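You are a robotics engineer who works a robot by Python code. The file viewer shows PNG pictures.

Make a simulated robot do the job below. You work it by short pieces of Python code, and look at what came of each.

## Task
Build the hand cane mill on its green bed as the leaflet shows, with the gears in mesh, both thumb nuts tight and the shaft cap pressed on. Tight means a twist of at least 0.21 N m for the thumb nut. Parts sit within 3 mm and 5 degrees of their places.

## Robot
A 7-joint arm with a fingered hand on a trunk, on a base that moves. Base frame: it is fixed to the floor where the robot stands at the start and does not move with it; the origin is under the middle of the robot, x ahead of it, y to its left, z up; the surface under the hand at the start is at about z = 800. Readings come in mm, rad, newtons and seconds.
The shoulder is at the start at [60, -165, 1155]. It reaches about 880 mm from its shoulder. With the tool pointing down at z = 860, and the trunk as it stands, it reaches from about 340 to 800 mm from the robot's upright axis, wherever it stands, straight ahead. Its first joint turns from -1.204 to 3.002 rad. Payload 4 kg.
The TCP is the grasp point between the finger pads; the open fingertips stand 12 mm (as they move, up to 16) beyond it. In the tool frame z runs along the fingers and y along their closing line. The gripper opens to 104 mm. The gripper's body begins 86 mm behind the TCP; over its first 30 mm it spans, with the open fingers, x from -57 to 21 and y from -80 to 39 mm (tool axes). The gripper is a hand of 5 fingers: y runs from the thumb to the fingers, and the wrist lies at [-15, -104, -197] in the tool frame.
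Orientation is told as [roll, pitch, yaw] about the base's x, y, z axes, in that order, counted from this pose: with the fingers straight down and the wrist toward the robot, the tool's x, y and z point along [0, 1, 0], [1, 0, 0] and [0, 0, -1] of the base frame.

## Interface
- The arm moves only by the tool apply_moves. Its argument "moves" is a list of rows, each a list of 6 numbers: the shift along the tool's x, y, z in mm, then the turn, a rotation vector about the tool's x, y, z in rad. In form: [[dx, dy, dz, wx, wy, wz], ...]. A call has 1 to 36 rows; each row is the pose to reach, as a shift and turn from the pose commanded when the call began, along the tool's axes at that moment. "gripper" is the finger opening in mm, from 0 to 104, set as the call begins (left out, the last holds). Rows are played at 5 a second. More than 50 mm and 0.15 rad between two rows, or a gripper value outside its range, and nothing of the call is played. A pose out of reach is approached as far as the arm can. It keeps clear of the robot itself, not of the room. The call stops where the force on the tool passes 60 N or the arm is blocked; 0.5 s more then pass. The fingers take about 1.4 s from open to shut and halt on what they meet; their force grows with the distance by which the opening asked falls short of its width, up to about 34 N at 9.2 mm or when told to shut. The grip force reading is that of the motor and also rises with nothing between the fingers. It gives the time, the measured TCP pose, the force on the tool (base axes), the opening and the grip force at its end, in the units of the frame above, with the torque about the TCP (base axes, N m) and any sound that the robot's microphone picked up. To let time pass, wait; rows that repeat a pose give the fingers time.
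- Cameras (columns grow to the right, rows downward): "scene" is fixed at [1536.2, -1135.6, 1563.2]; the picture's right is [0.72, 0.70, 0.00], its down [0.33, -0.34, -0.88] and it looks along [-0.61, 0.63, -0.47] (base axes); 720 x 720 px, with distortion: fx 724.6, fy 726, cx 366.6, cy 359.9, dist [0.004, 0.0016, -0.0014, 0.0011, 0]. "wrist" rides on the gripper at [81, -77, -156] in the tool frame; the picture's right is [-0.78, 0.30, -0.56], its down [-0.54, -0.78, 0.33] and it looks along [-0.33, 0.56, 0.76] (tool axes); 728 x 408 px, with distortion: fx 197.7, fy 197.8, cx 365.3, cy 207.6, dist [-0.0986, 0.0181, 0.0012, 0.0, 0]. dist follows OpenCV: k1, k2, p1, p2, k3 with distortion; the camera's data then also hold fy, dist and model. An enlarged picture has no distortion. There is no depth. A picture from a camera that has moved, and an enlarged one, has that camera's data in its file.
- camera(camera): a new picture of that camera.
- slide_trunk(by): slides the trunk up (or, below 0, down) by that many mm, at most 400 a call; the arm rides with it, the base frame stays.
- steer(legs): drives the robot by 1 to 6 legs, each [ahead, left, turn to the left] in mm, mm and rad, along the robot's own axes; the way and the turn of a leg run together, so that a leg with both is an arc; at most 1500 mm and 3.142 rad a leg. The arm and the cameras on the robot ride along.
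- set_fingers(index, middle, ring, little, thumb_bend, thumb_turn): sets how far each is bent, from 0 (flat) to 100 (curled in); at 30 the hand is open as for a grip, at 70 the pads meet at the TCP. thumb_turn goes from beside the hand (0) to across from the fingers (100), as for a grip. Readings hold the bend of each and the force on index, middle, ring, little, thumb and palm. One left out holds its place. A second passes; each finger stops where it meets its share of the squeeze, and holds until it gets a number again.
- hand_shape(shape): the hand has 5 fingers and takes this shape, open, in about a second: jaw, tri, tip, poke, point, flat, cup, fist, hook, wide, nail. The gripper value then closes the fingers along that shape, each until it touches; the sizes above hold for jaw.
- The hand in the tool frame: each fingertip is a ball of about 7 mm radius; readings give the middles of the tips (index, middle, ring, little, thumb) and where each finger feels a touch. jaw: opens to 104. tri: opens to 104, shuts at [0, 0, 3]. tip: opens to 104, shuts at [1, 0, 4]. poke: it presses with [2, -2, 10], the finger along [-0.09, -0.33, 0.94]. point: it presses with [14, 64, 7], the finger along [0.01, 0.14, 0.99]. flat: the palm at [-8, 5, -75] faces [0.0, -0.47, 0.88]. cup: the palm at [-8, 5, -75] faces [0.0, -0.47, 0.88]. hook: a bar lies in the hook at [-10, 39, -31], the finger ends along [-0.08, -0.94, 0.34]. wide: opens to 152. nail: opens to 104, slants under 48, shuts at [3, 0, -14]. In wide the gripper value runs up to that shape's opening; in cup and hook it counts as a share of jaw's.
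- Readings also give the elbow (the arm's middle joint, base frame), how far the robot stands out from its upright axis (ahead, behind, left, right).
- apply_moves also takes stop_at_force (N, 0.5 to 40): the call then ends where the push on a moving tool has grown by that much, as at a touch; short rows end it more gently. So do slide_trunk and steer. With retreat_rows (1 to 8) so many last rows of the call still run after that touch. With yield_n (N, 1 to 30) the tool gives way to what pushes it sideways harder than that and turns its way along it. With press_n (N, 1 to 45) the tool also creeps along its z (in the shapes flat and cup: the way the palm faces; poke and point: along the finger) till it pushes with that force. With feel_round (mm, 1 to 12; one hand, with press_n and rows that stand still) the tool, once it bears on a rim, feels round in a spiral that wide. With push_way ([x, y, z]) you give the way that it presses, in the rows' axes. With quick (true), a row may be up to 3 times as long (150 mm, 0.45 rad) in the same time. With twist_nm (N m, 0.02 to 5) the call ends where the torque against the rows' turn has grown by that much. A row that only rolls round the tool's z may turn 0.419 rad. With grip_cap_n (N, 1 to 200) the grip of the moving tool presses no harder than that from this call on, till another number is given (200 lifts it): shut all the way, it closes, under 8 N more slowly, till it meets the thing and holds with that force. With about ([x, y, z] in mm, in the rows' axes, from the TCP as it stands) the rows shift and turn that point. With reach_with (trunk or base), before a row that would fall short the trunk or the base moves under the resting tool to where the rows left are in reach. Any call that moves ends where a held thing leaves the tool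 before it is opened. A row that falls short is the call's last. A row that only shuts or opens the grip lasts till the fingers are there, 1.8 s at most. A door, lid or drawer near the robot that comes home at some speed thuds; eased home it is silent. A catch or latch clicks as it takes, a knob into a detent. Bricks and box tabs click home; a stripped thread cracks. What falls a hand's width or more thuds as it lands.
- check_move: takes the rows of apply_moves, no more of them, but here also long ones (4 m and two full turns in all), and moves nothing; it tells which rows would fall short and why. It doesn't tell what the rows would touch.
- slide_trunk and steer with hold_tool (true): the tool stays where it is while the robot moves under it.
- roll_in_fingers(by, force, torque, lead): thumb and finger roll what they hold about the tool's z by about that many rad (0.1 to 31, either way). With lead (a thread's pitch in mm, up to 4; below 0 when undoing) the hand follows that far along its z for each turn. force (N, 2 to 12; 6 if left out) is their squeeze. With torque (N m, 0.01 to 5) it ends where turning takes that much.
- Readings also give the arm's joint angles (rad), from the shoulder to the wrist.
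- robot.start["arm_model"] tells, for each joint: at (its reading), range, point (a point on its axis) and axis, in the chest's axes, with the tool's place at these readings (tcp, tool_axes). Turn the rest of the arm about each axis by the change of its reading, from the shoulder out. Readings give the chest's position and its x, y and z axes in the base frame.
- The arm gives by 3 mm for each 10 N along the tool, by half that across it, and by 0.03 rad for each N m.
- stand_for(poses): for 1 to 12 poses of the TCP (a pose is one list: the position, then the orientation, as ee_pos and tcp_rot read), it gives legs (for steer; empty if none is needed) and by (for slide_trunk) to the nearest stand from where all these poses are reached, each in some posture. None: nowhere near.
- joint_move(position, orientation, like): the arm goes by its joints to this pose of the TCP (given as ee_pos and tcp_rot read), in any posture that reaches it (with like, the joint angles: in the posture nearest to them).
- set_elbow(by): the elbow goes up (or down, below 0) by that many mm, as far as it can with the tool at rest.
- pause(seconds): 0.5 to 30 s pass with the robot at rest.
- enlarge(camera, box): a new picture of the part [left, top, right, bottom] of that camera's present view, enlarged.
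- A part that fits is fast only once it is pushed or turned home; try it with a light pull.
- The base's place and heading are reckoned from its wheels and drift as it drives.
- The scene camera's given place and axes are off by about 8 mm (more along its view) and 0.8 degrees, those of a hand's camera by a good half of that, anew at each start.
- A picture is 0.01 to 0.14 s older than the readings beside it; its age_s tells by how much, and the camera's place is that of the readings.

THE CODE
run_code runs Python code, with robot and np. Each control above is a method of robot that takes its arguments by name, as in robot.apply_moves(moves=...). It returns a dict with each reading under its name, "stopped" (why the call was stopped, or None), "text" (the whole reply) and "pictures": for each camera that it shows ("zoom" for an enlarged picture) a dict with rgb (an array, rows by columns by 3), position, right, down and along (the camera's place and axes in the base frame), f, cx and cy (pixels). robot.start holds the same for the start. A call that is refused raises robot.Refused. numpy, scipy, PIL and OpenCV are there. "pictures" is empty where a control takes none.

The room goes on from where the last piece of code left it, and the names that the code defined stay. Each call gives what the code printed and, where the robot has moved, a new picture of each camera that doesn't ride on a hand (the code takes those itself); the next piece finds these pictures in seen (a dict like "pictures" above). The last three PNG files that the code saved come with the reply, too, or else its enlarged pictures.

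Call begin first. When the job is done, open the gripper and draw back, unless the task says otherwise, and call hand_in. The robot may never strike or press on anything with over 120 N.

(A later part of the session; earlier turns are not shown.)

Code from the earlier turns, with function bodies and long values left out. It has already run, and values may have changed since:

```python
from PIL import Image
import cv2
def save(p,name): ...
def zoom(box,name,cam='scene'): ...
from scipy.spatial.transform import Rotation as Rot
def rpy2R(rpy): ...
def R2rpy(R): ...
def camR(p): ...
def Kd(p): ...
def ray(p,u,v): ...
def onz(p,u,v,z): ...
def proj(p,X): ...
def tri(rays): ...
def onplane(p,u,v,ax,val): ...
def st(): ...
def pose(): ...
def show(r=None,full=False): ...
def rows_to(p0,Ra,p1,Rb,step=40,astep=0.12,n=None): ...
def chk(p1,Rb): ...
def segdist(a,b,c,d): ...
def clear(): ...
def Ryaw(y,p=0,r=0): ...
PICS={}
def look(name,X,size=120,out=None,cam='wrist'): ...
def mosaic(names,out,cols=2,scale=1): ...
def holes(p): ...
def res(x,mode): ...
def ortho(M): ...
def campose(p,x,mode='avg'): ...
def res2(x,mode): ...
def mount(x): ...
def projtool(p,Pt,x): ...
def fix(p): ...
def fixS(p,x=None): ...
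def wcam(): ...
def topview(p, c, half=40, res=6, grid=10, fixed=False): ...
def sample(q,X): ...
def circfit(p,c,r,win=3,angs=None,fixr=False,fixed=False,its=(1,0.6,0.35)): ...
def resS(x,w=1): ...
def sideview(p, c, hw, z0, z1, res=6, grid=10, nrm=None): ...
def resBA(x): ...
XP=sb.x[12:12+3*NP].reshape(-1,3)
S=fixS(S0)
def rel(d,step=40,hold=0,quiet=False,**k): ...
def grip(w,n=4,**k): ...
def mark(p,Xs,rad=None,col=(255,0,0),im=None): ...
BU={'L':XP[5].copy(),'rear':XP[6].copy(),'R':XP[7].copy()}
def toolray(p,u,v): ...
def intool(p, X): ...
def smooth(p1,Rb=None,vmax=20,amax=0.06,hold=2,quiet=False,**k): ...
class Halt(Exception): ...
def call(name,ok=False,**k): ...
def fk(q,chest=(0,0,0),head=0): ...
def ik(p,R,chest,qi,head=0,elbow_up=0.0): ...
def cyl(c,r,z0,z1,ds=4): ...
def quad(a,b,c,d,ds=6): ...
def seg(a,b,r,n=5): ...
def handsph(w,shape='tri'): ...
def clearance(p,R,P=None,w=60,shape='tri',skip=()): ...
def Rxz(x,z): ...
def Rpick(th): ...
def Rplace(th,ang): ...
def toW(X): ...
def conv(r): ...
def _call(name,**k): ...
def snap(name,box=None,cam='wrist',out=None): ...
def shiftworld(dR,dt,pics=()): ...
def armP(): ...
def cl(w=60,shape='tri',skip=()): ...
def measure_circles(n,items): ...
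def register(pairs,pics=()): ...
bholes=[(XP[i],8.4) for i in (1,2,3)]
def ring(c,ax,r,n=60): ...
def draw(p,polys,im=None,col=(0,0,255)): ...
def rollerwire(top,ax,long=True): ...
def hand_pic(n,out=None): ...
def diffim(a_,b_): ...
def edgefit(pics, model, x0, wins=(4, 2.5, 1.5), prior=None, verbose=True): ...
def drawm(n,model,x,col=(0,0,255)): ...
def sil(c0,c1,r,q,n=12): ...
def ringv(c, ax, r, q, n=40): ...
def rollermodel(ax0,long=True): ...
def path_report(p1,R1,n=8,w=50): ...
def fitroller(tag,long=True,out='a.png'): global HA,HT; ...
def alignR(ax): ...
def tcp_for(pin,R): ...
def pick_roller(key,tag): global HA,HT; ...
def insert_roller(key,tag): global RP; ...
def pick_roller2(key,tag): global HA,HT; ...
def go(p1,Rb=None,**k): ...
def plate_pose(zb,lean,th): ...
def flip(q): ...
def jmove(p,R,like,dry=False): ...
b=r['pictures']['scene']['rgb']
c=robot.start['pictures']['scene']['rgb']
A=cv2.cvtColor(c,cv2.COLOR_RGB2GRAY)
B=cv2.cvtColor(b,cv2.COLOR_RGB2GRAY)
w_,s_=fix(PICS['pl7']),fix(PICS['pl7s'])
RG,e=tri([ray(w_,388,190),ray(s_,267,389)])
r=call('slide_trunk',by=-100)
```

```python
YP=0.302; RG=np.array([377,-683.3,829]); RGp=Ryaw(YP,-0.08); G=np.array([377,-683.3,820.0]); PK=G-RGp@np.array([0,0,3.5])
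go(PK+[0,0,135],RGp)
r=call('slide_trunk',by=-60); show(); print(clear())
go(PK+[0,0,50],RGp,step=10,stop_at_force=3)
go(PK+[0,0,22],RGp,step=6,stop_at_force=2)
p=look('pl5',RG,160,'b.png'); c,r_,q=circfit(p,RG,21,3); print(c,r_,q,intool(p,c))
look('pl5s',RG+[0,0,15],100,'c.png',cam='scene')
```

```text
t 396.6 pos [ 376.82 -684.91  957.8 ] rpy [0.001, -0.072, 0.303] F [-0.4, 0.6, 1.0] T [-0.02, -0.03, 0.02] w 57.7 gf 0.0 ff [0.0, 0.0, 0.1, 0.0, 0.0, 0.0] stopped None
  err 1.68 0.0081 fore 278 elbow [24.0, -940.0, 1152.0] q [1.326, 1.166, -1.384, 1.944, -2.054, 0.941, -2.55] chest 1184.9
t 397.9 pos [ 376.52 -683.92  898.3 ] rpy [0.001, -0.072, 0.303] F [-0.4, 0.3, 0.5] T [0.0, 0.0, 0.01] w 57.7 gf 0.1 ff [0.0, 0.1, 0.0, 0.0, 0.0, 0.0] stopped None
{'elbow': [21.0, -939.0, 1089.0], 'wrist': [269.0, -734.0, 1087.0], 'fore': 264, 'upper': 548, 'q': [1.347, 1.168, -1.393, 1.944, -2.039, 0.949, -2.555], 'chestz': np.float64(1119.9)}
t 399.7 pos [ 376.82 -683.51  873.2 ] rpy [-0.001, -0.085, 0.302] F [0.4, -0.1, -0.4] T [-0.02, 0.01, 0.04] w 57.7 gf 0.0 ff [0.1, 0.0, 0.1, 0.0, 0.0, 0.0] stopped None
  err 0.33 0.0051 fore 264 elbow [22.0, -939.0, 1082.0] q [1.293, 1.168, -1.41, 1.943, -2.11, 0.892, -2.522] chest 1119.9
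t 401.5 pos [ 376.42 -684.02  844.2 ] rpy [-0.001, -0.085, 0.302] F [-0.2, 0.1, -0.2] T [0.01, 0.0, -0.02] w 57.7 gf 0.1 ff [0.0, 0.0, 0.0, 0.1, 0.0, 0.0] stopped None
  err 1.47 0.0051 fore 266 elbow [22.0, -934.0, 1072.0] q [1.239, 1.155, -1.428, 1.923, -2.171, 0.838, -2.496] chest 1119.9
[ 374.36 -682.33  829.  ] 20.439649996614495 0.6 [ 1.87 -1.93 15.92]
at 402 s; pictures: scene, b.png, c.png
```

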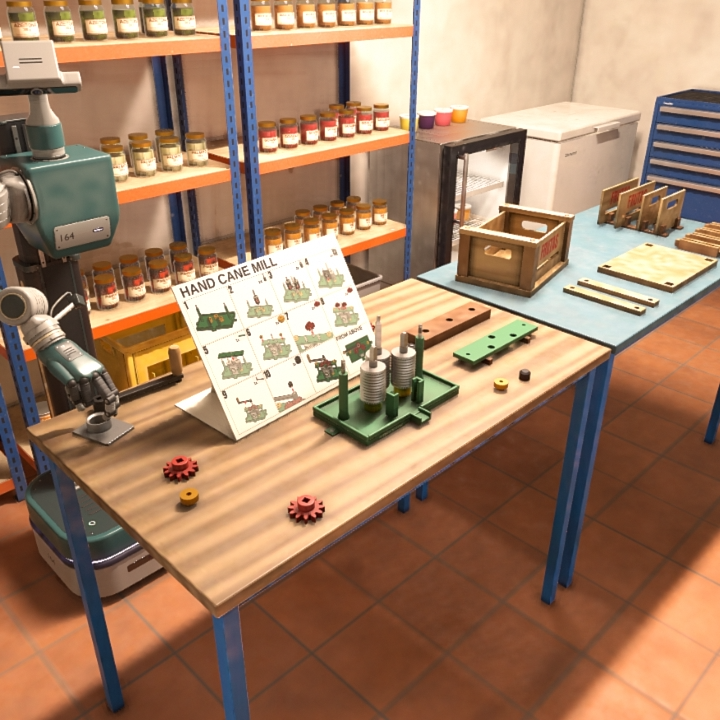

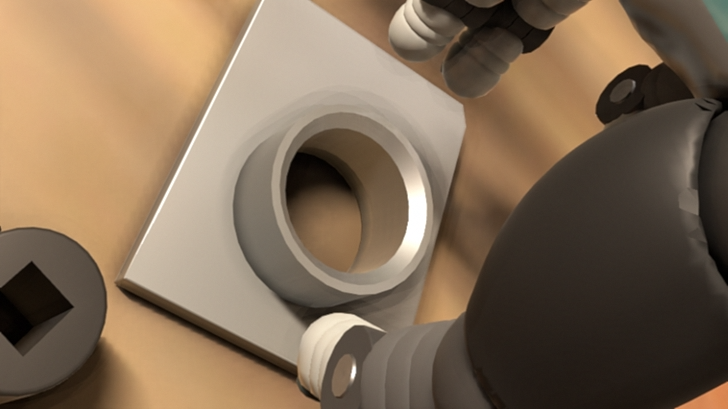

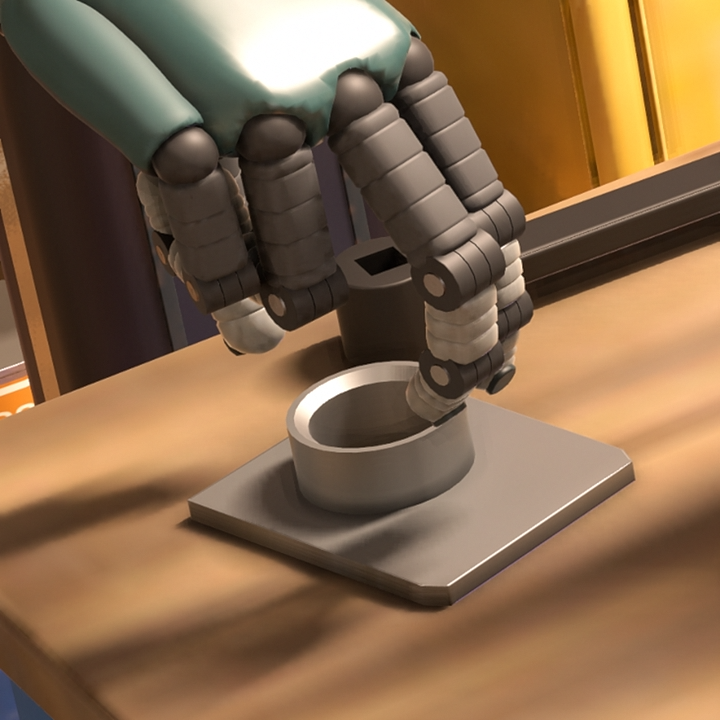

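```python
c,r_,q=circfit(PICS['pl5'],[376,-683,826.4],21,3); print(c,r_,q)
c2,r_,q=circfit(PICS['pl8'],[376,-683,826.4],21,3); print(c2,r_,q)
G=np.array([376.3,-683.4,817.8]); PK=G-RGp@np.array([0,0,3.5])
r=go(PK,RGp,step=4,stop_at_force=3)
grip(0,n=8,grip_cap_n=22)
assert st()['width']>20
rel([0,0,8],step=2,hold=3)
snap('pl6',[230,140,500,292],out='a.png'); look('pl6s',pose()[0],100,'c.png',cam='scene')
```

```text
[ 375.98 -683.01  826.4 ] 20.78274730706201 0.575
[ 377.44 -683.61  826.4 ] 20.918662474020454 0.5583333333333333
t 403.2 pos [ 377.02 -682.41  822.5 ] rpy [-0.003, -0.075, 0.303] F [-0.6, -0.4, 1.3] T [0.01, 0.0, -0.03] w 57.7 gf 0.0 ff [0.0, 0.0, 0.0, 0.0, 0.0, 0.0] stopped None
  err 1.9 0.0059 fore 265 elbow [25.0, -934.0, 1066.0] q [1.197, 1.138, -1.442, 1.899, -2.217, 0.806, -2.478] chest 1119.9
t 405.9 pos [ 376.92 -682.31  822.5 ] rpy [-0.003, -0.073, 0.303] F [-0.3, 0.3, 0.5] T [-0.01, 0.04, -0.02] w 34.4 gf 21.9 ff [9.7, 10.6, 0.0, 0.1, 19.6, 0.0] stopped None
  tips [[9.4, 24.2, 4.2], [-8.8, 25.4, 3.9], [-25.4, -4.0, -65.6], [-36.3, -5.5, -70.0], [0.1, -26.5, 2.7]]
t 407.3 pos [ 377.32 -682.91  828.4 ] rpy [-0.004, -0.075, 0.305] F [-0.8, 0.3, -1.0] T [-0.02, 0.01, 0.01] w 34.6 gf 22.3 ff [9.4, 10.4, 0.0, 0.0, 19.3, 0.0] stopped None
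at 407 s; pictures: scene, a.png, c.png
```

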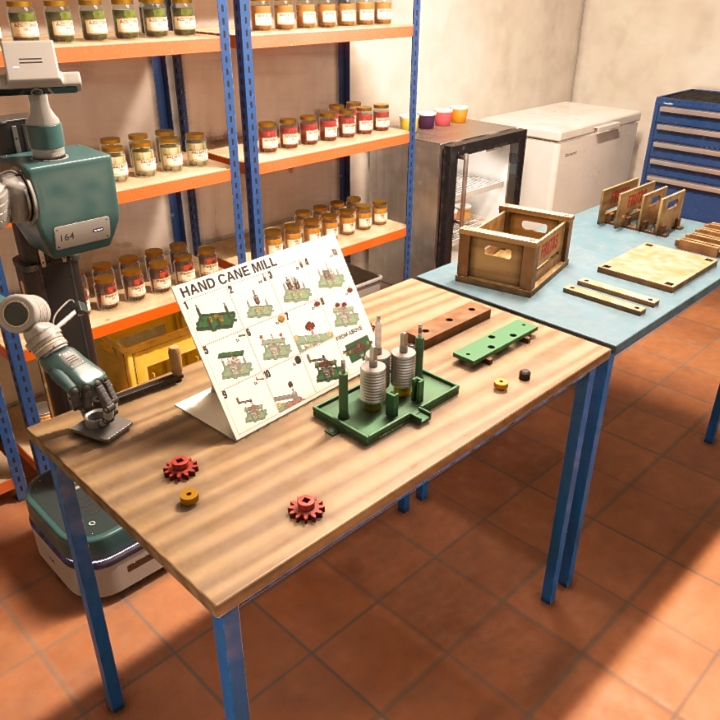

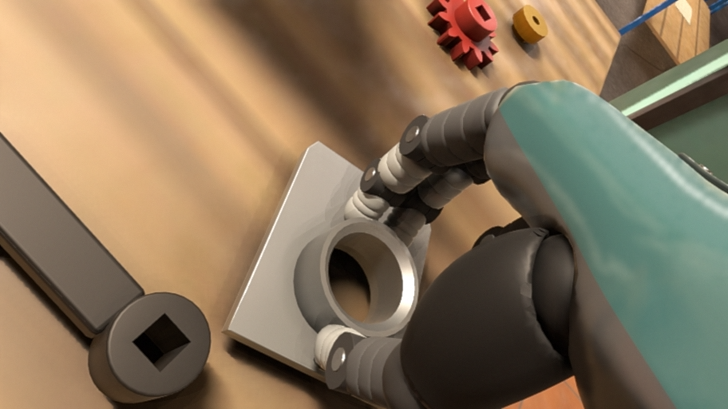

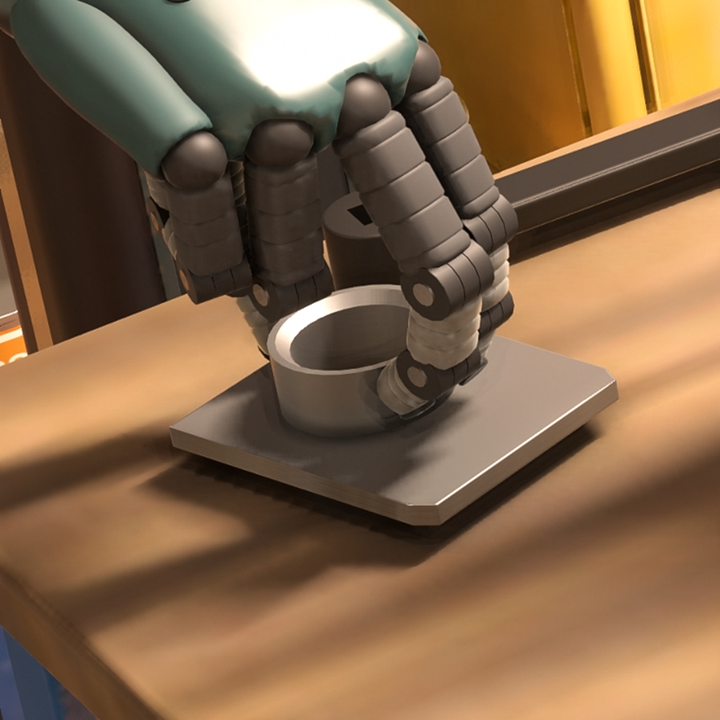

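```python
PB=[230,140,500,292]
call('pause',seconds=4); snap('pl7b',PB)
r=call('slide_trunk',by=230); show()
smooth(pose()[0]+[0,20,100],Ryaw(0.1,0),vmax=15); print(cl(40))
snap('pl7c',PB)
mosaic([diffim('pl6','pl7b'),diffim('pl7b','pl7c')],'a.png',cols=1)
print(st()['robot x, y, heading'],st()['chest position'],st()['stands out'])
```

```text
t 414.9 pos [ 376.02 -683.22 1059.2 ] rpy [-0.003, -0.077, 0.305] F [1.0, 0.0, -1.8] T [-0.02, 0.0, -0.02] w 34.0 gf 21.4 ff [10.7, 11.1, 0.1, 0.0, 19.7, 0.1] stopped None
t 417.7 pos [ 376.36 -663.32 1160.3 ] rpy [0.0, 0.0, 0.099] F [0.0, -0.2, -1.2] T [0.01, 0.02, 0.0] w 33.8 gf 21.9 ff [10.9, 11.1, 0.0, 0.0, 19.7, 0.1] stopped None
  err 1.16 0.0012 fore 373 elbow [57.0, -920.0, 1325.0] q [1.417, 1.058, -1.349, 1.96, -2.082, 1.23, -2.292] chest 1349.7
{'leaf': (155, 'hand'), 'table': (346, 'hand'), 'postR': (458, 'hand')}
[-194.1, -464.1, -0.001] [-184.0637307605337, -473.4647164523568, 1349.7] [627.0, 240.0, 240.0, 528.0]
at 418 s; pictures: scene, a.png
```

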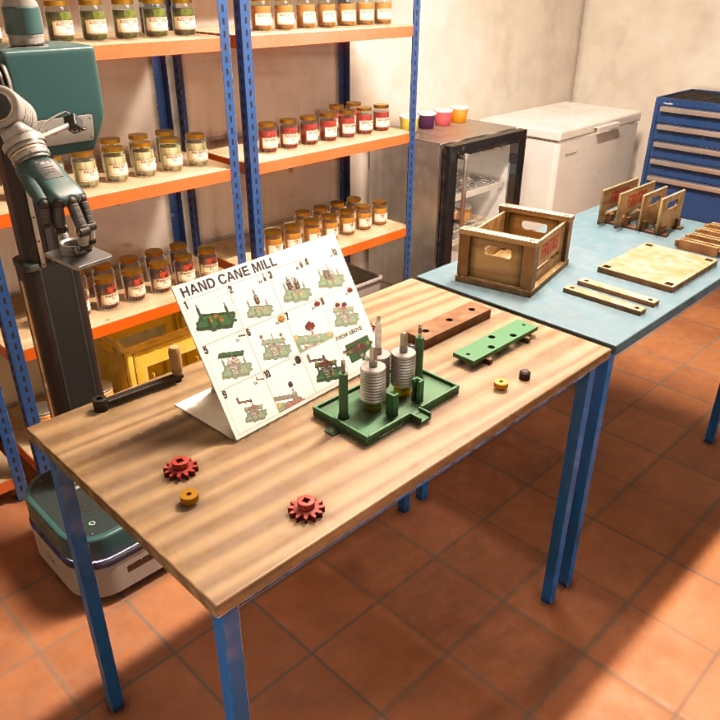

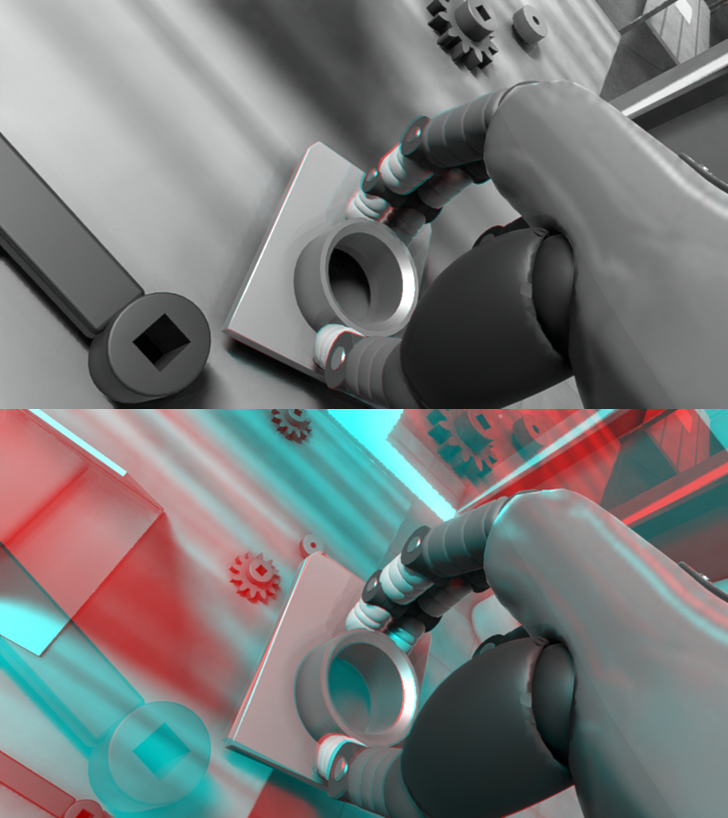

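```python
cp=st()['chest position']; print('column edges rel',onplane(S,84,330,1,cp[1]+70)-cp,onplane(S,44,340,1,cp[1]-70)-cp)
r=call('steer',legs=[[310,290,0],[0,0,0.5]]); show(); print(r['robot x, y, heading'],r['chest position'],cl(40))
p=snap('col2',[150,60,410,320],'scene',out='a.png')
```

```text
column edges rel [-120.91   70.   -666.31] [ -35.46  -70.   -618.41]
t 421.6 pos [ 712.26  -81.58 1160.2 ] rpy [0.0, 0.001, 0.599] F [-0.4, -0.2, -0.5] T [-0.06, 0.0, -0.02] w 33.4 gf 22.3 ff [10.9, 10.5, 0.1, 0.0, 19.4, 0.0] stopped None
[119.2, -176.6, 0.499] [128.22755440948546, -180.59996403776915, 1350.0] {'rear': (202, 'hand'), 'postL': (211, 'hand'), 'L': (214, 'hand')}
at 422 s; pictures: scene, a.png
```

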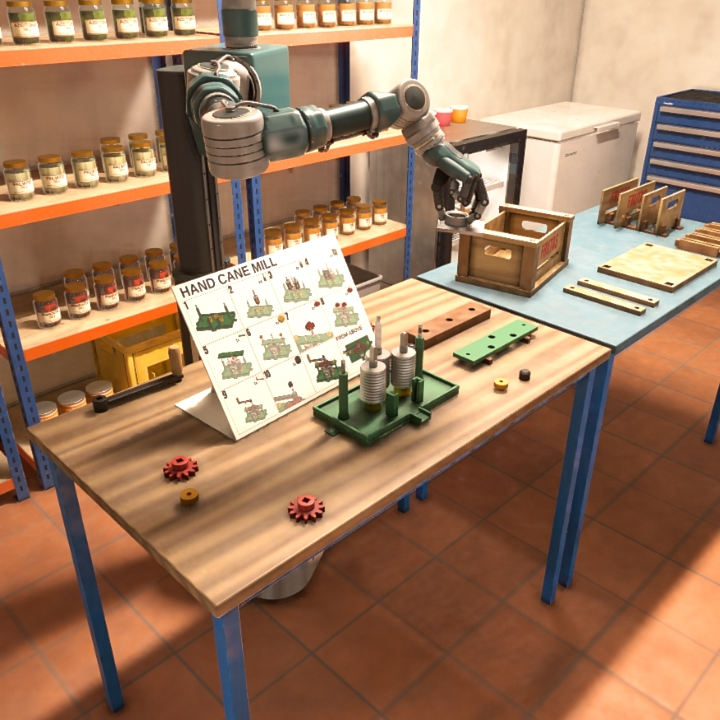

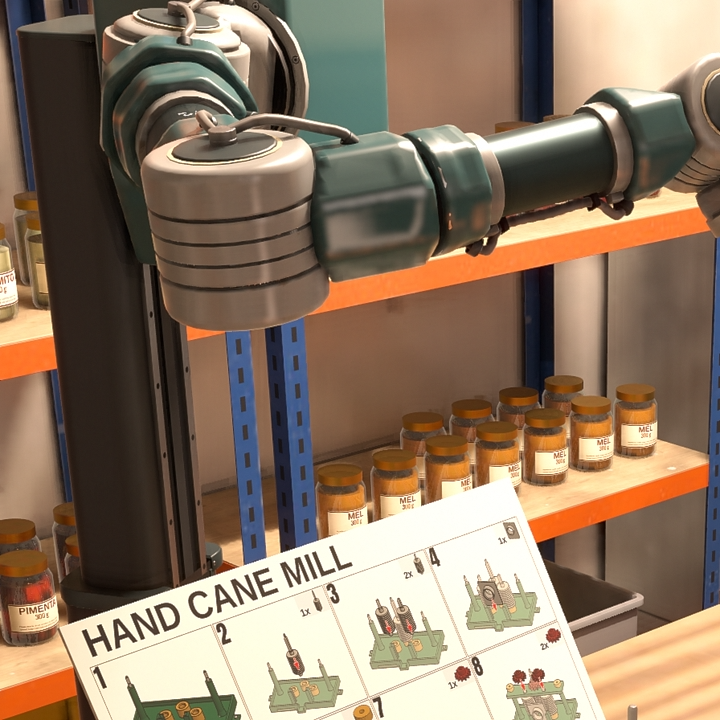

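```python
r=call('steer',legs=[[112,7,0]]); show(); print(r['robot x, y, heading'],r['chest position'])
r=call('slide_trunk',by=-60); show(); print(clear())
rtops=[(BU[k]+[0,0,70.2],24) for k in BU]
smooth([760,10,1080],Ryaw(0.3),vmax=25); look('k6',[695,130,825],200)
smooth([790,-300,1090],Ryaw(0.0),vmax=25); look('k7',[690,-228,890],220)
mosaic([mark(PICS['k6'],XP[1:4],8.4),mark(PICS['k7'],[t[0] for t in rtops],24)],'a.png',cols=1)
```

```text
t 423.4 pos [ 804.39  -22.13 1160.5 ] rpy [0.001, 0.002, 0.599] F [-0.6, -0.2, -0.7] T [0.0, -0.01, -0.01] w 33.4 gf 21.9 ff [11.0, 10.6, 0.0, 0.0, 19.5, 0.1] stopped None
[210.5, -118.2, 0.495] [220.37012270322205, -123.54492825446525, 1349.2]
t 424.7 pos [ 804.49  -22.83 1101.2 ] rpy [0.002, -0.001, 0.598] F [-0.3, 0.3, -1.1] T [0.01, -0.03, -0.01] w 33.4 gf 22.2 ff [10.9, 10.5, 0.1, 0.0, 19.4, 0.1] stopped None
{'elbow': [645.0, -405.0, 1268.0], 'wrist': [727.0, -94.0, 1298.0], 'fore': 308, 'upper': 225, 'q': [1.414, 1.056, -1.349, 1.958, -2.086, 1.23, -2.292], 'chestz': np.float64(1289.4)}
t 426.9 pos [ 758.71    8.44 1078.7 ] rpy [0.001, 0.0, 0.304] F [0.1, 0.8, -1.0] T [-0.02, 0.03, -0.01] w 33.7 gf 22.4 ff [10.9, 9.9, 0.1, 0.1, 19.2, 0.0] stopped None
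  err 2.41 0.0039 fore 313 elbow [664.0, -355.0, 1252.0] q [1.384, 0.902, -1.388, 2.066, -2.286, 1.506, -1.803] chest 1289.4
t 431.4 pos [ 789.76 -299.67 1088.4 ] rpy [-0.002, 0.004, -0.0] F [0.5, 0.2, -0.8] T [0.01, -0.01, -0.02] w 33.5 gf 21.8 ff [9.7, 11.3, 0.0, 0.0, 19.8, 0.1] stopped None
  err 1.65 0.0045 fore 252 elbow [474.0, -554.0, 1304.0] q [1.262, 1.754, -1.288, 2.175, -2.091, 1.162, -2.087] chest 1285.4
at 431 s; pictures: scene, a.png
```

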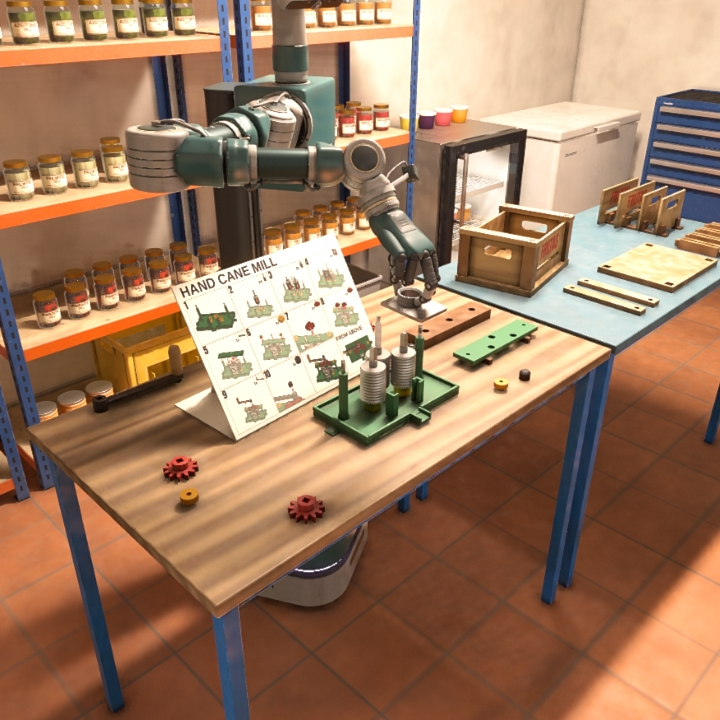

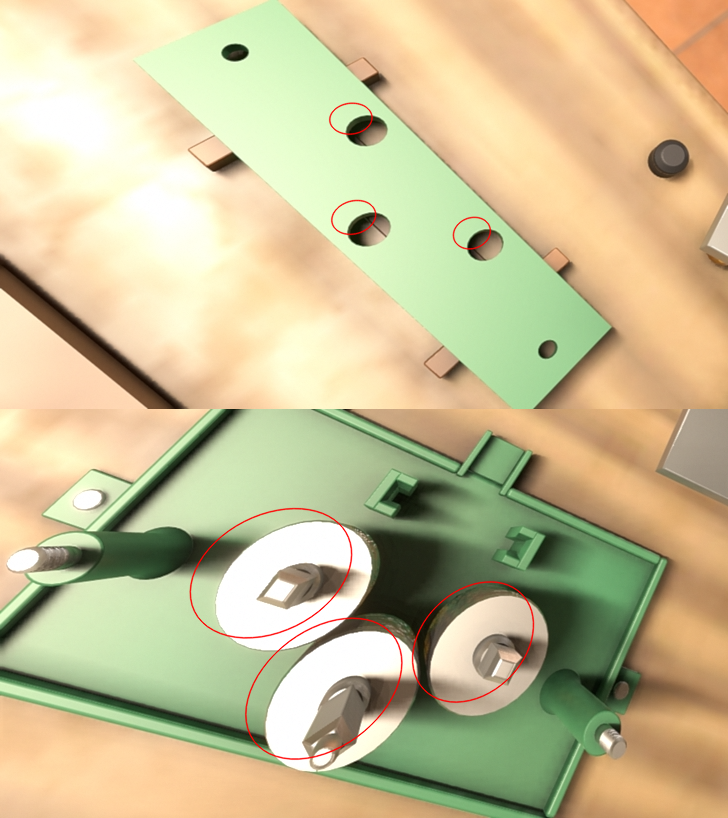

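```python
shiftworld(np.eye(3),np.array([0.5,8.3,0]),['k6','k7'])
pairs=measure_circles('k6',bholes)+measure_circles('k7',rtops); register(pairs,['k6','k7'])
def platemodel(Rp0):
    # frame: origin ring centre on the plate's front face; columns w, u (to top edge), n
    def fr(x): return x[:3],Rp0@Rot.from_rotvec(np.array(x[3:6])/100).as_matrix()
    def m(x,q):
        o,Rp=fr(x); n=Rp[:,2]; M=[]
        def line(a_,b_,k=14): t=np.linspace(0.08,0.92,k)[:,None]; return o+(np.array(a_)+(np.array(b_)-np.array(a_))*t)@Rp.T
        front=(q['position']-o)@n>0
        for a_,b_,nr in [((35,32.5),(35,-48),(1,0)),((-35,32.5),(-35,-48),(-1,0)),((-35,32.5),(35,32.5),(0,1)),((-32,-53),(32,-53),(0,-1))]:
            for zf in (0,-6):
                P=line(a_+(zf,),b_+(zf,)); side=((q['position']-P)@(Rp@np.array(nr+(0,))))>0
                M.append((P,side|(front if zf==0 else (not front))))
        M.append(ringv(o+19.5*n,n,22.3,q,50)); 
        P=ring(o+19.5*n,n,20.6,40); M.append((P,np.full(40,bool(front))))
        return M
    m.fr=fr
    return m
# in-hand guess
PO=np.array([0,0,0.]); pp,RR=PICS['pl6']['tcp']
Rp0=np.array([[-np.sin(YP),np.cos(YP),0],[-np.cos(YP),-np.sin(YP),0],[0,0,1]]).T
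PR=RR.T@Rp0; PO=RR.T@(np.array([376.5,-683.4,807+6.5])-pp); print(PO)
def fitplate(tag,out='a.png',wins=(4,2.5,1.5)):
    global PO,PR
    pp,RR=pose(); snap(tag,[262,172,462,284+20]); look(tag+'s',pp+RR@(PO+PR@[0,-10,0]),90,cam='scene')
    m=platemodel(RR@PR); x=edgefit([tag,tag+'s'],m,np.r_[pp+RR@PO,0,0,0],wins=wins); o,Rp=m.fr(x)
    mosaic([drawm(tag,m,x),drawm(tag+'s',m,x)],out)
    PO=RR.T@(o-pp); PR=RR.T@Rp; print('o',o,'w',np.round(Rp[:,0],3).tolist(),'n',np.round(Rp[:,2],3).tolist(),'bottom mid',o+Rp@[0,-53,-3],'| in hand',PO,np.round(PR[:,2],3).tolist())
    return o,Rp
o,Rp=fitplate('q1')
```

```text
k6 [705.67 173.86 825.05] [ 1.49 -1.18  0.  ] 8.36 1.0
   k6 [676.18 131.23 825.08] [ 1.15 -0.96  0.  ] 8.4 1.0
   k6 [706.11  89.   825.04] [ 0.83 -1.29  0.  ] 8.38 1.0
   k7 [ 688.32 -185.93  906.12] [-1.02 -1.51  0.  ] 23.91 1.0
   k7 [ 658.85 -228.46  906.14] [-1.73 -0.21  0.  ] 23.91 0.95
   k7 [ 688.78 -270.69  906.11] [-2.36 -1.22  0.  ] 23.91 0.95
reg theta 0.0082 shift at centre [0.27 1.06] rms 0.2632643036477876
[-0.16 -2.04 14.79]
fit [ 791.17 -290.58 1073.47   -1.53    1.96    3.13] n 309 inl 0.52
o [ 791.17 -290.58 1073.47] w [-0.038, 0.999, -0.015] n [0.063, 0.018, 0.998] bottom mid [ 843.84 -288.69 1067.09] | in hand [-1.08 -1.29 14.94] [0.015, 0.059, -0.998]
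at 431 s; pictures: a.png
```

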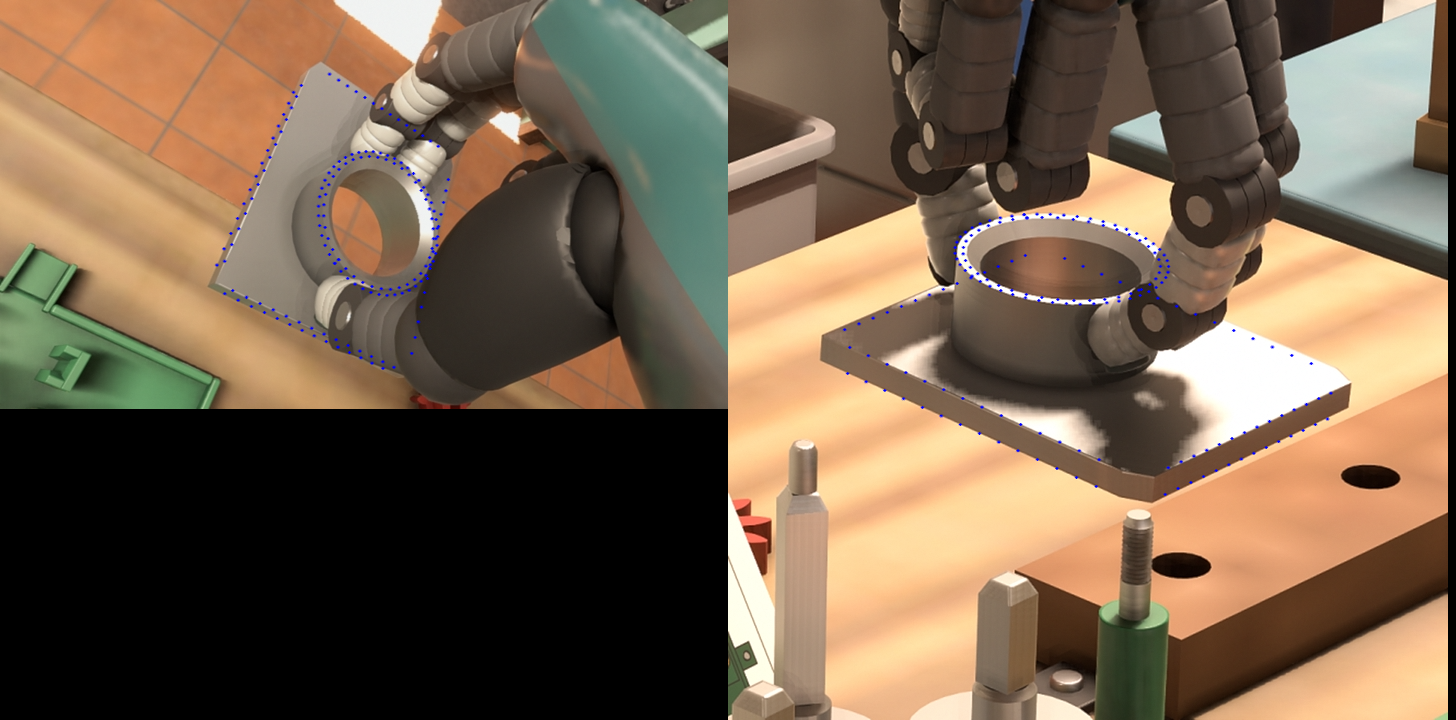

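```python
PD=np.array([35,32.5,53,6,19.5,22.3,20.6])
def platemodel(Rp0,free=False):
    def fr(x): return x[:3],Rp0@Rot.from_rotvec(np.array(x[3:6])/100).as_matrix()
    def m(x,q):
        hw,tp,bt,th,rh,ro,ri=x[6:] if free else PD
        o,Rp=fr(x); n=Rp[:,2]; M=[]
        def line(a_,b_,k=20): t=np.linspace(0.06,0.94,k)[:,None]; return o+(np.array(a_)+(np.array(b_)-np.array(a_))*t)@Rp.T
        front=(q['position']-o)@n>0
        for a_,b_,nr in [((hw,tp),(hw,-bt+5),(1,0)),((-hw,tp),(-hw,-bt+5),(-1,0)),((-hw,tp),(hw,tp),(0,1)),((-hw+3,-bt),(hw-3,-bt),(0,-1))]:
            for zf in (0,-1):
                P=line(a_+(zf*th,),b_+(zf*th,)); side=((q['position']-P)@(Rp@np.array(nr+(0,))))>0
                M.append((P,side|(front if zf==0 else (not front))))
        M.append(ringv(o+rh*n,n,ro,q,50)); 
        P=ring(o+rh*n,n,ri,40); M.append((P,np.full(40,bool(front))))
        P=ring(o,n,ro,40); M.append((P,(np.sum((q['position']-P)*(P-o),1)>0)&bool(front)))
        return M
    m.fr=fr
    return m
m=platemodel(Rp,True); x=edgefit(['q1','q1s'],m,np.r_[o,0,0,0,PD],wins=(2,1.5,1,0.8))
mosaic([drawm('q1',m,x),drawm('q1s',m,x)],'a.png')
```

```text
fit [ 791.78 -290.74 1074.37   -0.05   -1.34   -0.17   35.5    33.76   53.75    6.     18.87   21.88   19.86] n 418 inl 0.87
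at 431 s; pictures: a.png
```

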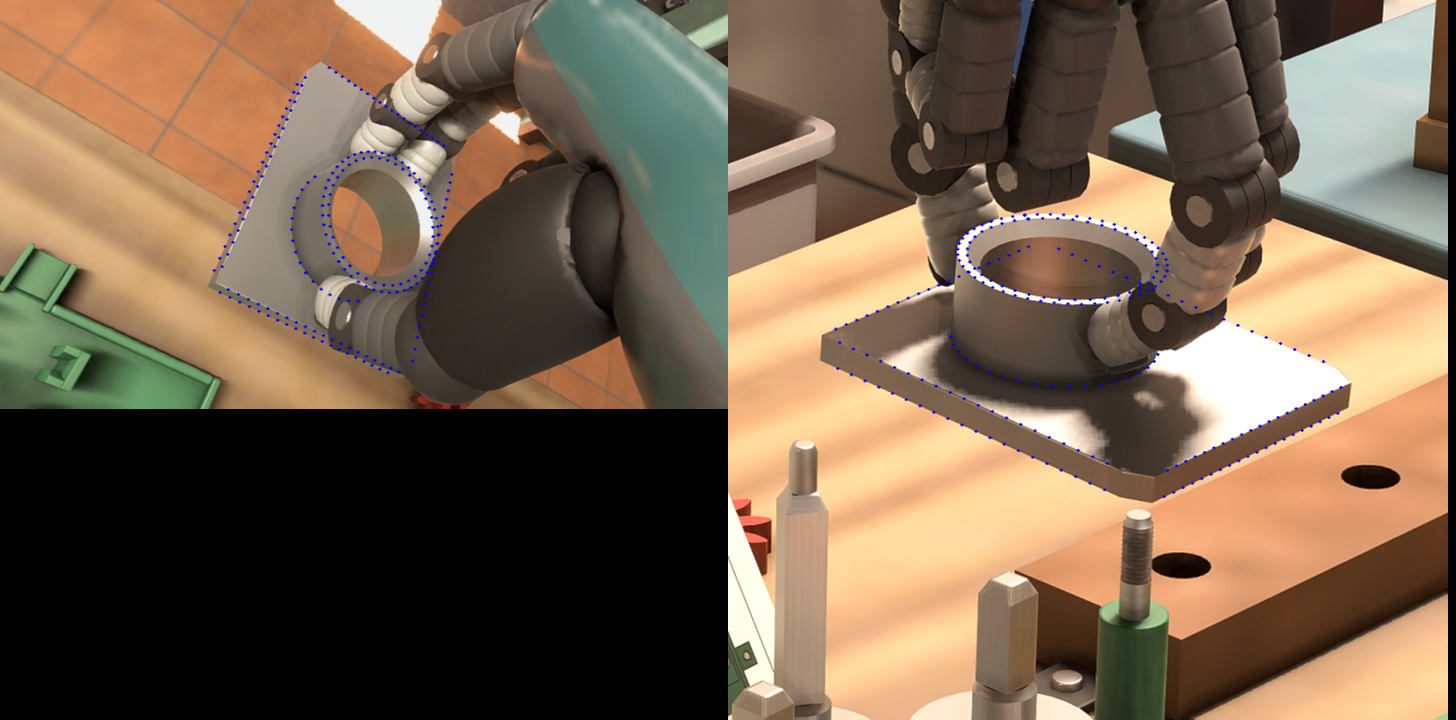

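```python
PD=x[6:].copy(); o,Rp=m.fr(x); pp,RR=pose(); PO=RR.T@(o-pp); PR=RR.T@Rp
BY=0.0055; SC=np.array([734.6,-228.2])
def plate_tcp(zb,lean=0,dx=0,dy=0):
    n=np.array([np.cos(lean),0,np.sin(lean)]); u=np.array([-np.sin(lean),0,np.cos(lean)]); Rp=Rot.from_euler('z',BY).as_matrix()@np.array([[0,1,0],u,n]).T
    o=np.array([SC[0]+dx,SC[1]+dy,zb])-Rp@[0,-PD[2],-3]; R=Rp@PR.T
    return o-R@PO,R
p,R=plate_tcp(870); print(p,R2rpy(R))
smooth([810,-150,1130],Ryaw(0,0.35),vmax=12,amax=0.04); print(cl(40))
smooth([790,-190,1090],Ryaw(0,0.8),vmax=12,amax=0.04); print(cl(40))
for zb,lean in [(940,0.3),(900,0.1),(870,0.0),(850,0),(830,0)]:
    print(zb,chk(*plate_tcp(zb,lean))[:330])
```

```text
[ 751.65 -226.88  923.86] [-0.43  1.51 -0.43]
t 436.0 pos [ 809.78 -149.56 1131.8 ] rpy [0.002, 0.342, -0.005] F [0.4, -0.1, -1.0] T [0.01, -0.03, -0.02] w 33.2 gf 21.7 ff [10.2, 10.9, 0.1, 0.0, 19.8, 0.0] stopped None
  err 1.87 0.01 fore 293 elbow [624.0, -431.0, 1271.0] q [1.396, 1.192, -1.143, 1.831, -1.847, 1.707, -2.061] chest 1283.8999999999999
{'leaf': (161, 'upper'), 'rear': (195, 'hand'), 'L': (201, 'hand')}
t 440.1 pos [ 789.74 -191.68 1092.3 ] rpy [-0.0, 0.801, 0.001] F [-0.7, 0.1, -2.6] T [-0.04, 0.04, 0.02] w 32.4 gf 22.2 ff [11.2, 11.4, 0.1, 0.1, 19.1, 0.1] stopped None
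  err 2.86 0.0014 fore 287 elbow [628.0, -425.0, 1257.0] q [1.318, 1.161, -1.164, 1.522, -1.564, 1.841, -2.278] chest 1283.8999999999999
{'rear': (153, 'hand'), 'L': (154, 'hand'), 'leaf': (157, 'upper')}
940 every row is in reach
fingertips at the last pose, as now bent (base frame): [[732.0, -225.0, 971.0], [732.0, -240.0, 970.0], [787.0, -257.0, 1022.0], [791.0, -269.0, 1027.0], [716.0, -232.0, 1018.0]]
900 every row is in reach
fingertips at the last pose, as now bent (base frame): [[738.0, -225.0, 929.0], [738.0, -240.0, 929.0], [802.0, -257.0, 969.0], [807.0, -269.0, 972.0], [731.0, -232.0, 979.0]]
870 every row is in reach
fingertips at the last pose, as now bent (base frame): [[741.0, -225.0, 898.0], [741.0, -240.0, 897.0], [809.0, -257.0, 931.0], [814.0, -269.0, 934.0], [739.0, -233.0, 948.0]]
850 every row is in reach
fingertips at the last pose, as now bent (base frame): [[741.0, -225.0, 878.0], [741.0, -240.0, 877.0], [809.0, -257.0, 911.0], [814.0, -269.0, 914.0], [739.0, -233.0, 928.0]]
830 every row is in reach
fingertips at the last pose, as now bent (base frame): [[741.0, -225.0, 858.0], [741.0, -240.0, 858.0], [808.0, -257.0, 891.0], [814.0, -269.0, 894.0], [739.0, -233.0, 908.0]]
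at 440 s; pictures: scene
```

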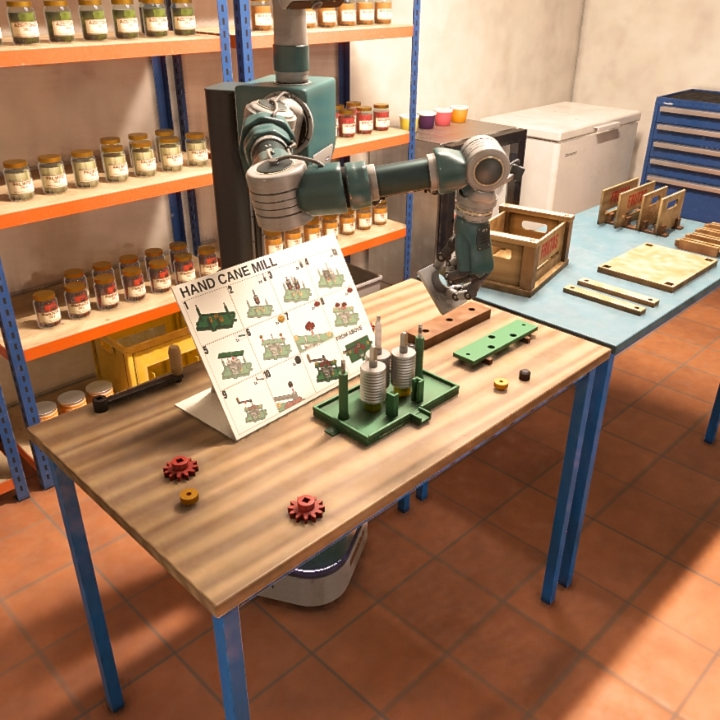

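```python
smooth(*plate_tcp(965,0.35,dx=15),vmax=12,amax=0.04); print(cl(40))
smooth(*plate_tcp(905,0.05,dx=5),vmax=8,amax=0.04); print(cl(40))
o,Rp=fitplate('q2',out='b.png')
smooth(*plate_tcp(872,0.0),vmax=5,amax=0.03); print(cl(40))
o,Rp=fitplate('q3')
```

```text
t 443.6 pos [ 747.51 -225.74 1021.2 ] rpy [-0.069, 1.158, -0.062] F [0.0, 0.2, -0.8] T [0.02, 0.01, -0.01] w 32.5 gf 21.8 ff [11.3, 10.9, 0.1, 0.1, 19.3, 0.0] stopped None
  err 1.32 0.0079 fore 267 elbow [625.0, -424.0, 1230.0] q [1.169, 1.147, -1.26, 1.361, -1.403, 1.885, -2.395] chest 1286.9999999999998
{'L': (71, 'hand'), 'R': (72, 'hand'), 'rear': (78, 'hand')}
t 447.3 pos [ 751.82 -227.2   958.  ] rpy [-0.267, 1.462, -0.263] F [0.0, 0.7, -0.9] T [0.02, -0.03, 0.03] w 32.9 gf 22.3 ff [10.8, 11.4, 0.0, 0.0, 19.2, 0.1] stopped None
  err 2.7 0.0047 fore 265 elbow [651.0, -351.0, 1184.0] q [1.084, 0.894, -1.325, 0.859, -1.367, 2.016, -2.644] chest 1286.9999999999998
{'L': (43, 'hand'), 'R': (43, 'hand'), 'slots': (55, 'hand')}
fit [ 736.8  -227.64  957.83   -0.35   -8.57    1.04] n 424 inl 0.49
o [ 736.8  -227.64  957.83] w [0.079, 0.997, 0.013] n [0.996, -0.08, 0.049] bottom mid [ 736.44 -226.93  904.75] | in hand [-0.4  -1.39 14.96] [-0.084, 0.058, -0.995]
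t 450.2 pos [ 752.81 -225.99  926.4 ] rpy [-0.535, 1.505, -0.448] F [-0.2, -0.5, -0.7] T [-0.01, -0.01, 0.02] w 33.2 gf 21.9 ff [10.9, 12.1, 0.1, 0.0, 19.5, 0.1] stopped None
  err 1.35 0.0052 fore 267 elbow [659.0, -313.0, 1167.0] q [1.084, 0.763, -1.421, 0.654, -1.405, 2.016, -2.817] chest 1286.6999999999998
{'slots': (30, 'hand'), 'L': (36, 'hand'), 'R': (38, 'hand')}
fit [ 736.47 -228.57  925.     -0.01    4.44    3.28] n 426 inl 0.49
o [ 736.47 -228.57  925.  ] w [-0.047, 0.998, 0.037] n [0.999, 0.047, 0.002] bottom mid [ 733.48 -226.76  872.03] | in hand [-1.12  0.5  16.55] [-0.039, 0.056, -0.998]
at 450 s; pictures: scene, b.png, a.png
```

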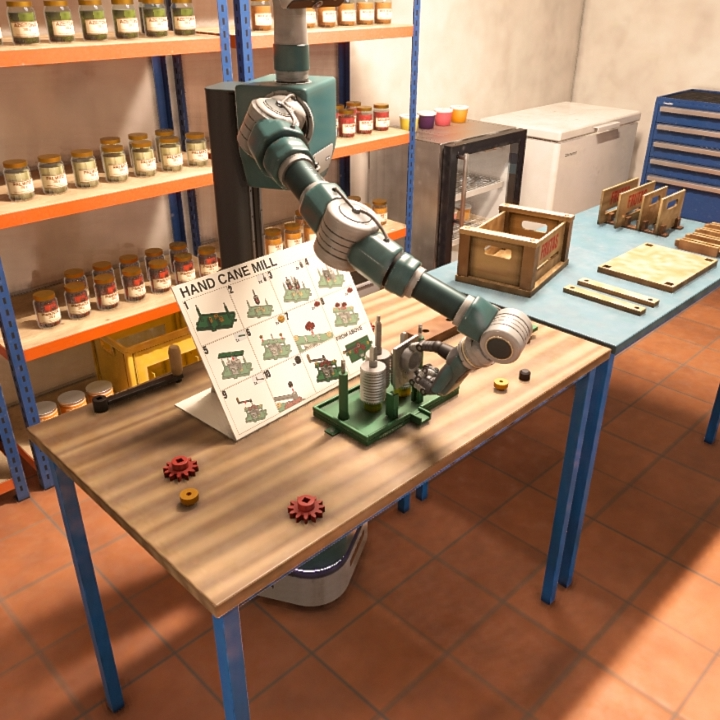

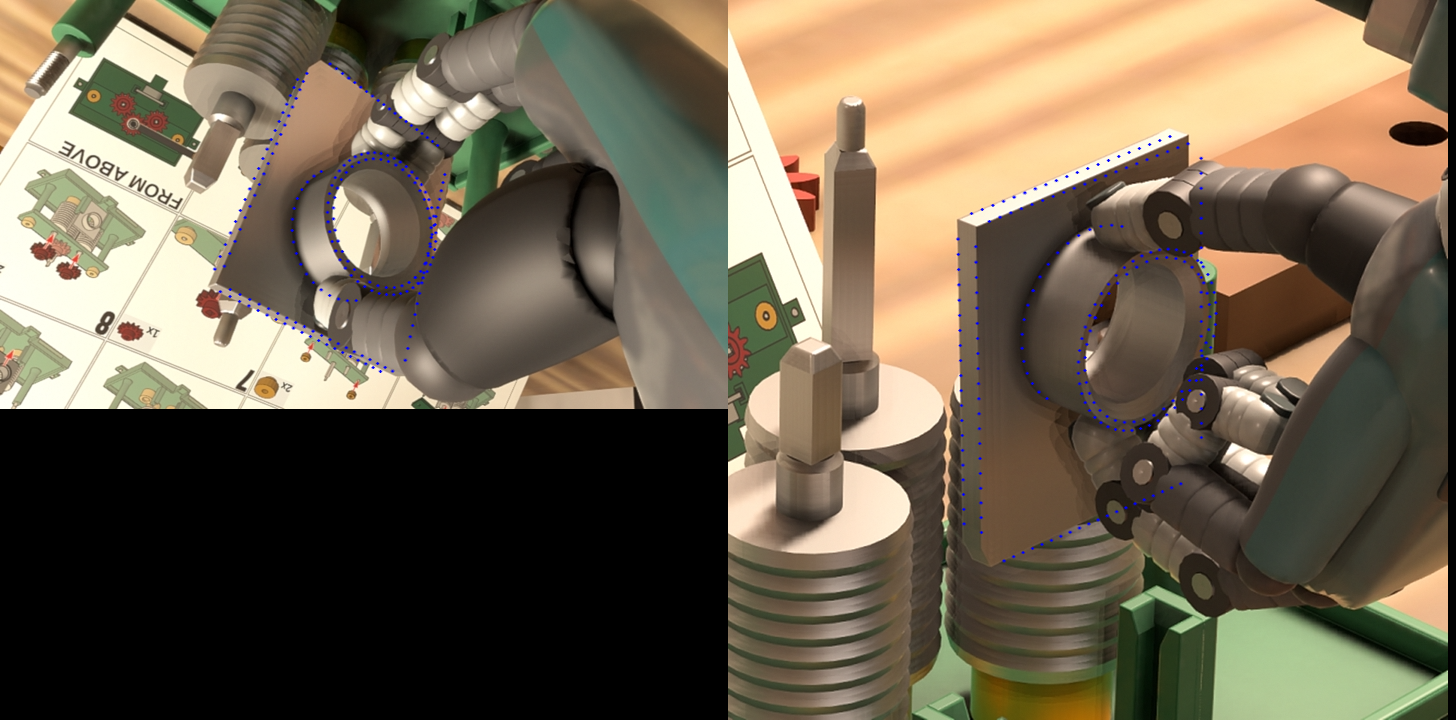

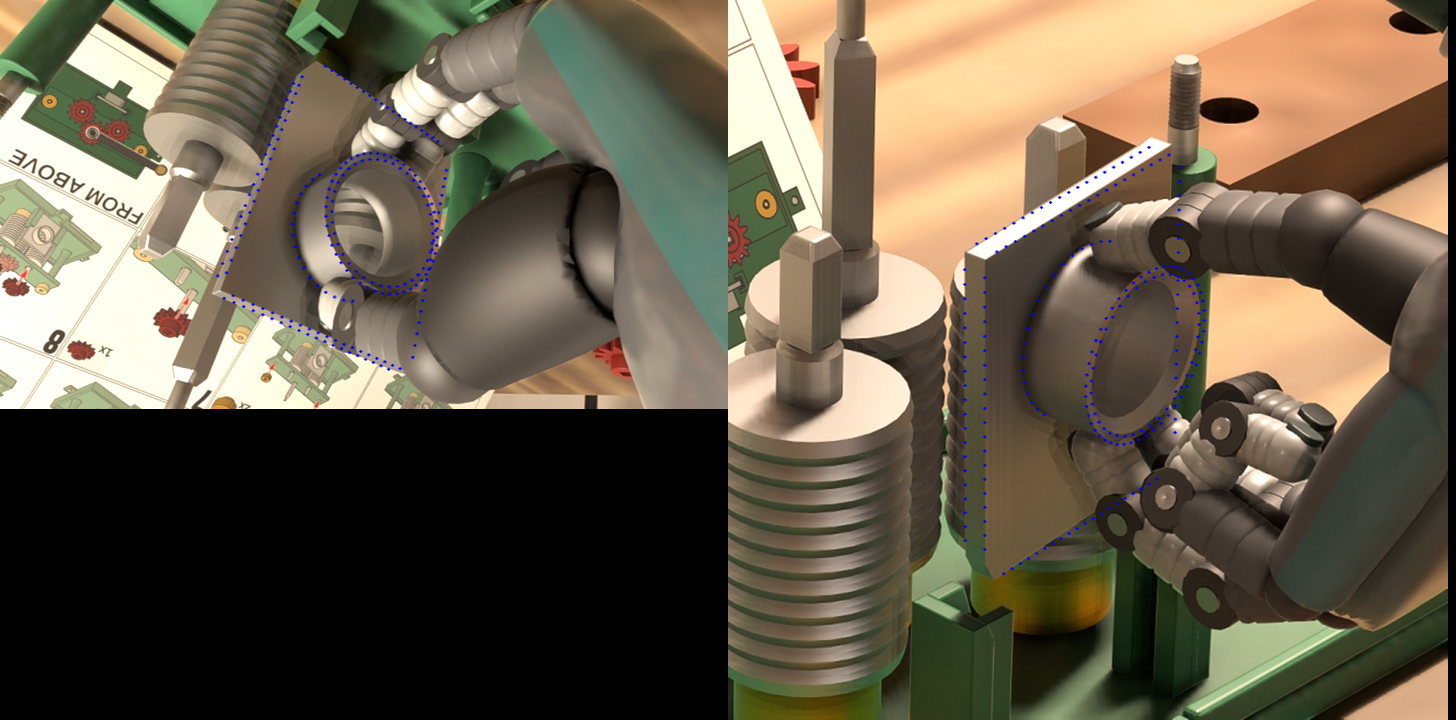

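```python
o,Rp=m.fr(x); pp,RR=PICS['q1']['tcp']; PO=RR.T@(o-pp); PR=RR.T@Rp; PO1,PR1=PO.copy(),PR.copy()
smooth(*plate_tcp(869,0.0),vmax=3,amax=0.02)
def platewire(o,Rp):
    hw,tp,bt,th=PD[:4]; c=np.array([(hw,tp),(hw,-bt+6),(hw-3,-bt),(-hw+3,-bt),(-hw,-bt+6),(-hw,tp),(hw,tp)])
    return [o+np.c_[c,np.full(7,z)]@Rp.T for z in (0,-th)]
def slotwire():
    Rz=Rot.from_euler('z',BY).as_matrix(); out=[]
    for s_ in (1,-1):
        c=np.array([(-9.8,30),(-9.8,43.8),(9.8,43.8),(9.8,30),(6,30),(6,38.8),(-6,38.8),(-6,30),(-9.8,30)])*[1,s_]
        out.append(np.r_[SC,863.6]+np.c_[c,np.zeros(9)]@Rz.T)
    return out
def showplate(tag):
    pp,RR=pose(); o=pp+RR@PO; Rp=RR@PR
    look(tag,[735,-220,890],130); look(tag+'s',[735,-228,890],75,cam='scene')
    for n,f in ((tag,'a.png'),(tag+'s','b.png')):
        im=draw(PICS[n],slotwire(),draw(PICS[n],platewire(o,Rp)),(255,0,0)); Image.fromarray(cv2.resize(im,None,fx=1.6,fy=1.6,interpolation=cv2.INTER_CUBIC)).save(f)
    print(o+Rp@[0,-PD[2],-3])
showplate('q4')
```

```text
t 452.1 pos [ 752.33 -227.39  922.2 ] rpy [-0.536, 1.509, -0.528] F [0.2, -0.2, 0.0] T [0.03, 0.02, -0.03] w 33.3 gf 21.7 ff [11.1, 11.7, 0.0, 0.1, 19.2, 0.1] stopped None
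  err 1.07 0.0083 fore 263 elbow [656.0, -320.0, 1165.0] q [1.065, 0.778, -1.398, 0.637, -1.368, 2.004, -2.777] chest 1286.6999999999998
[ 734.95 -229.    868.45]
at 452 s; pictures: scene, a.png, b.png
```

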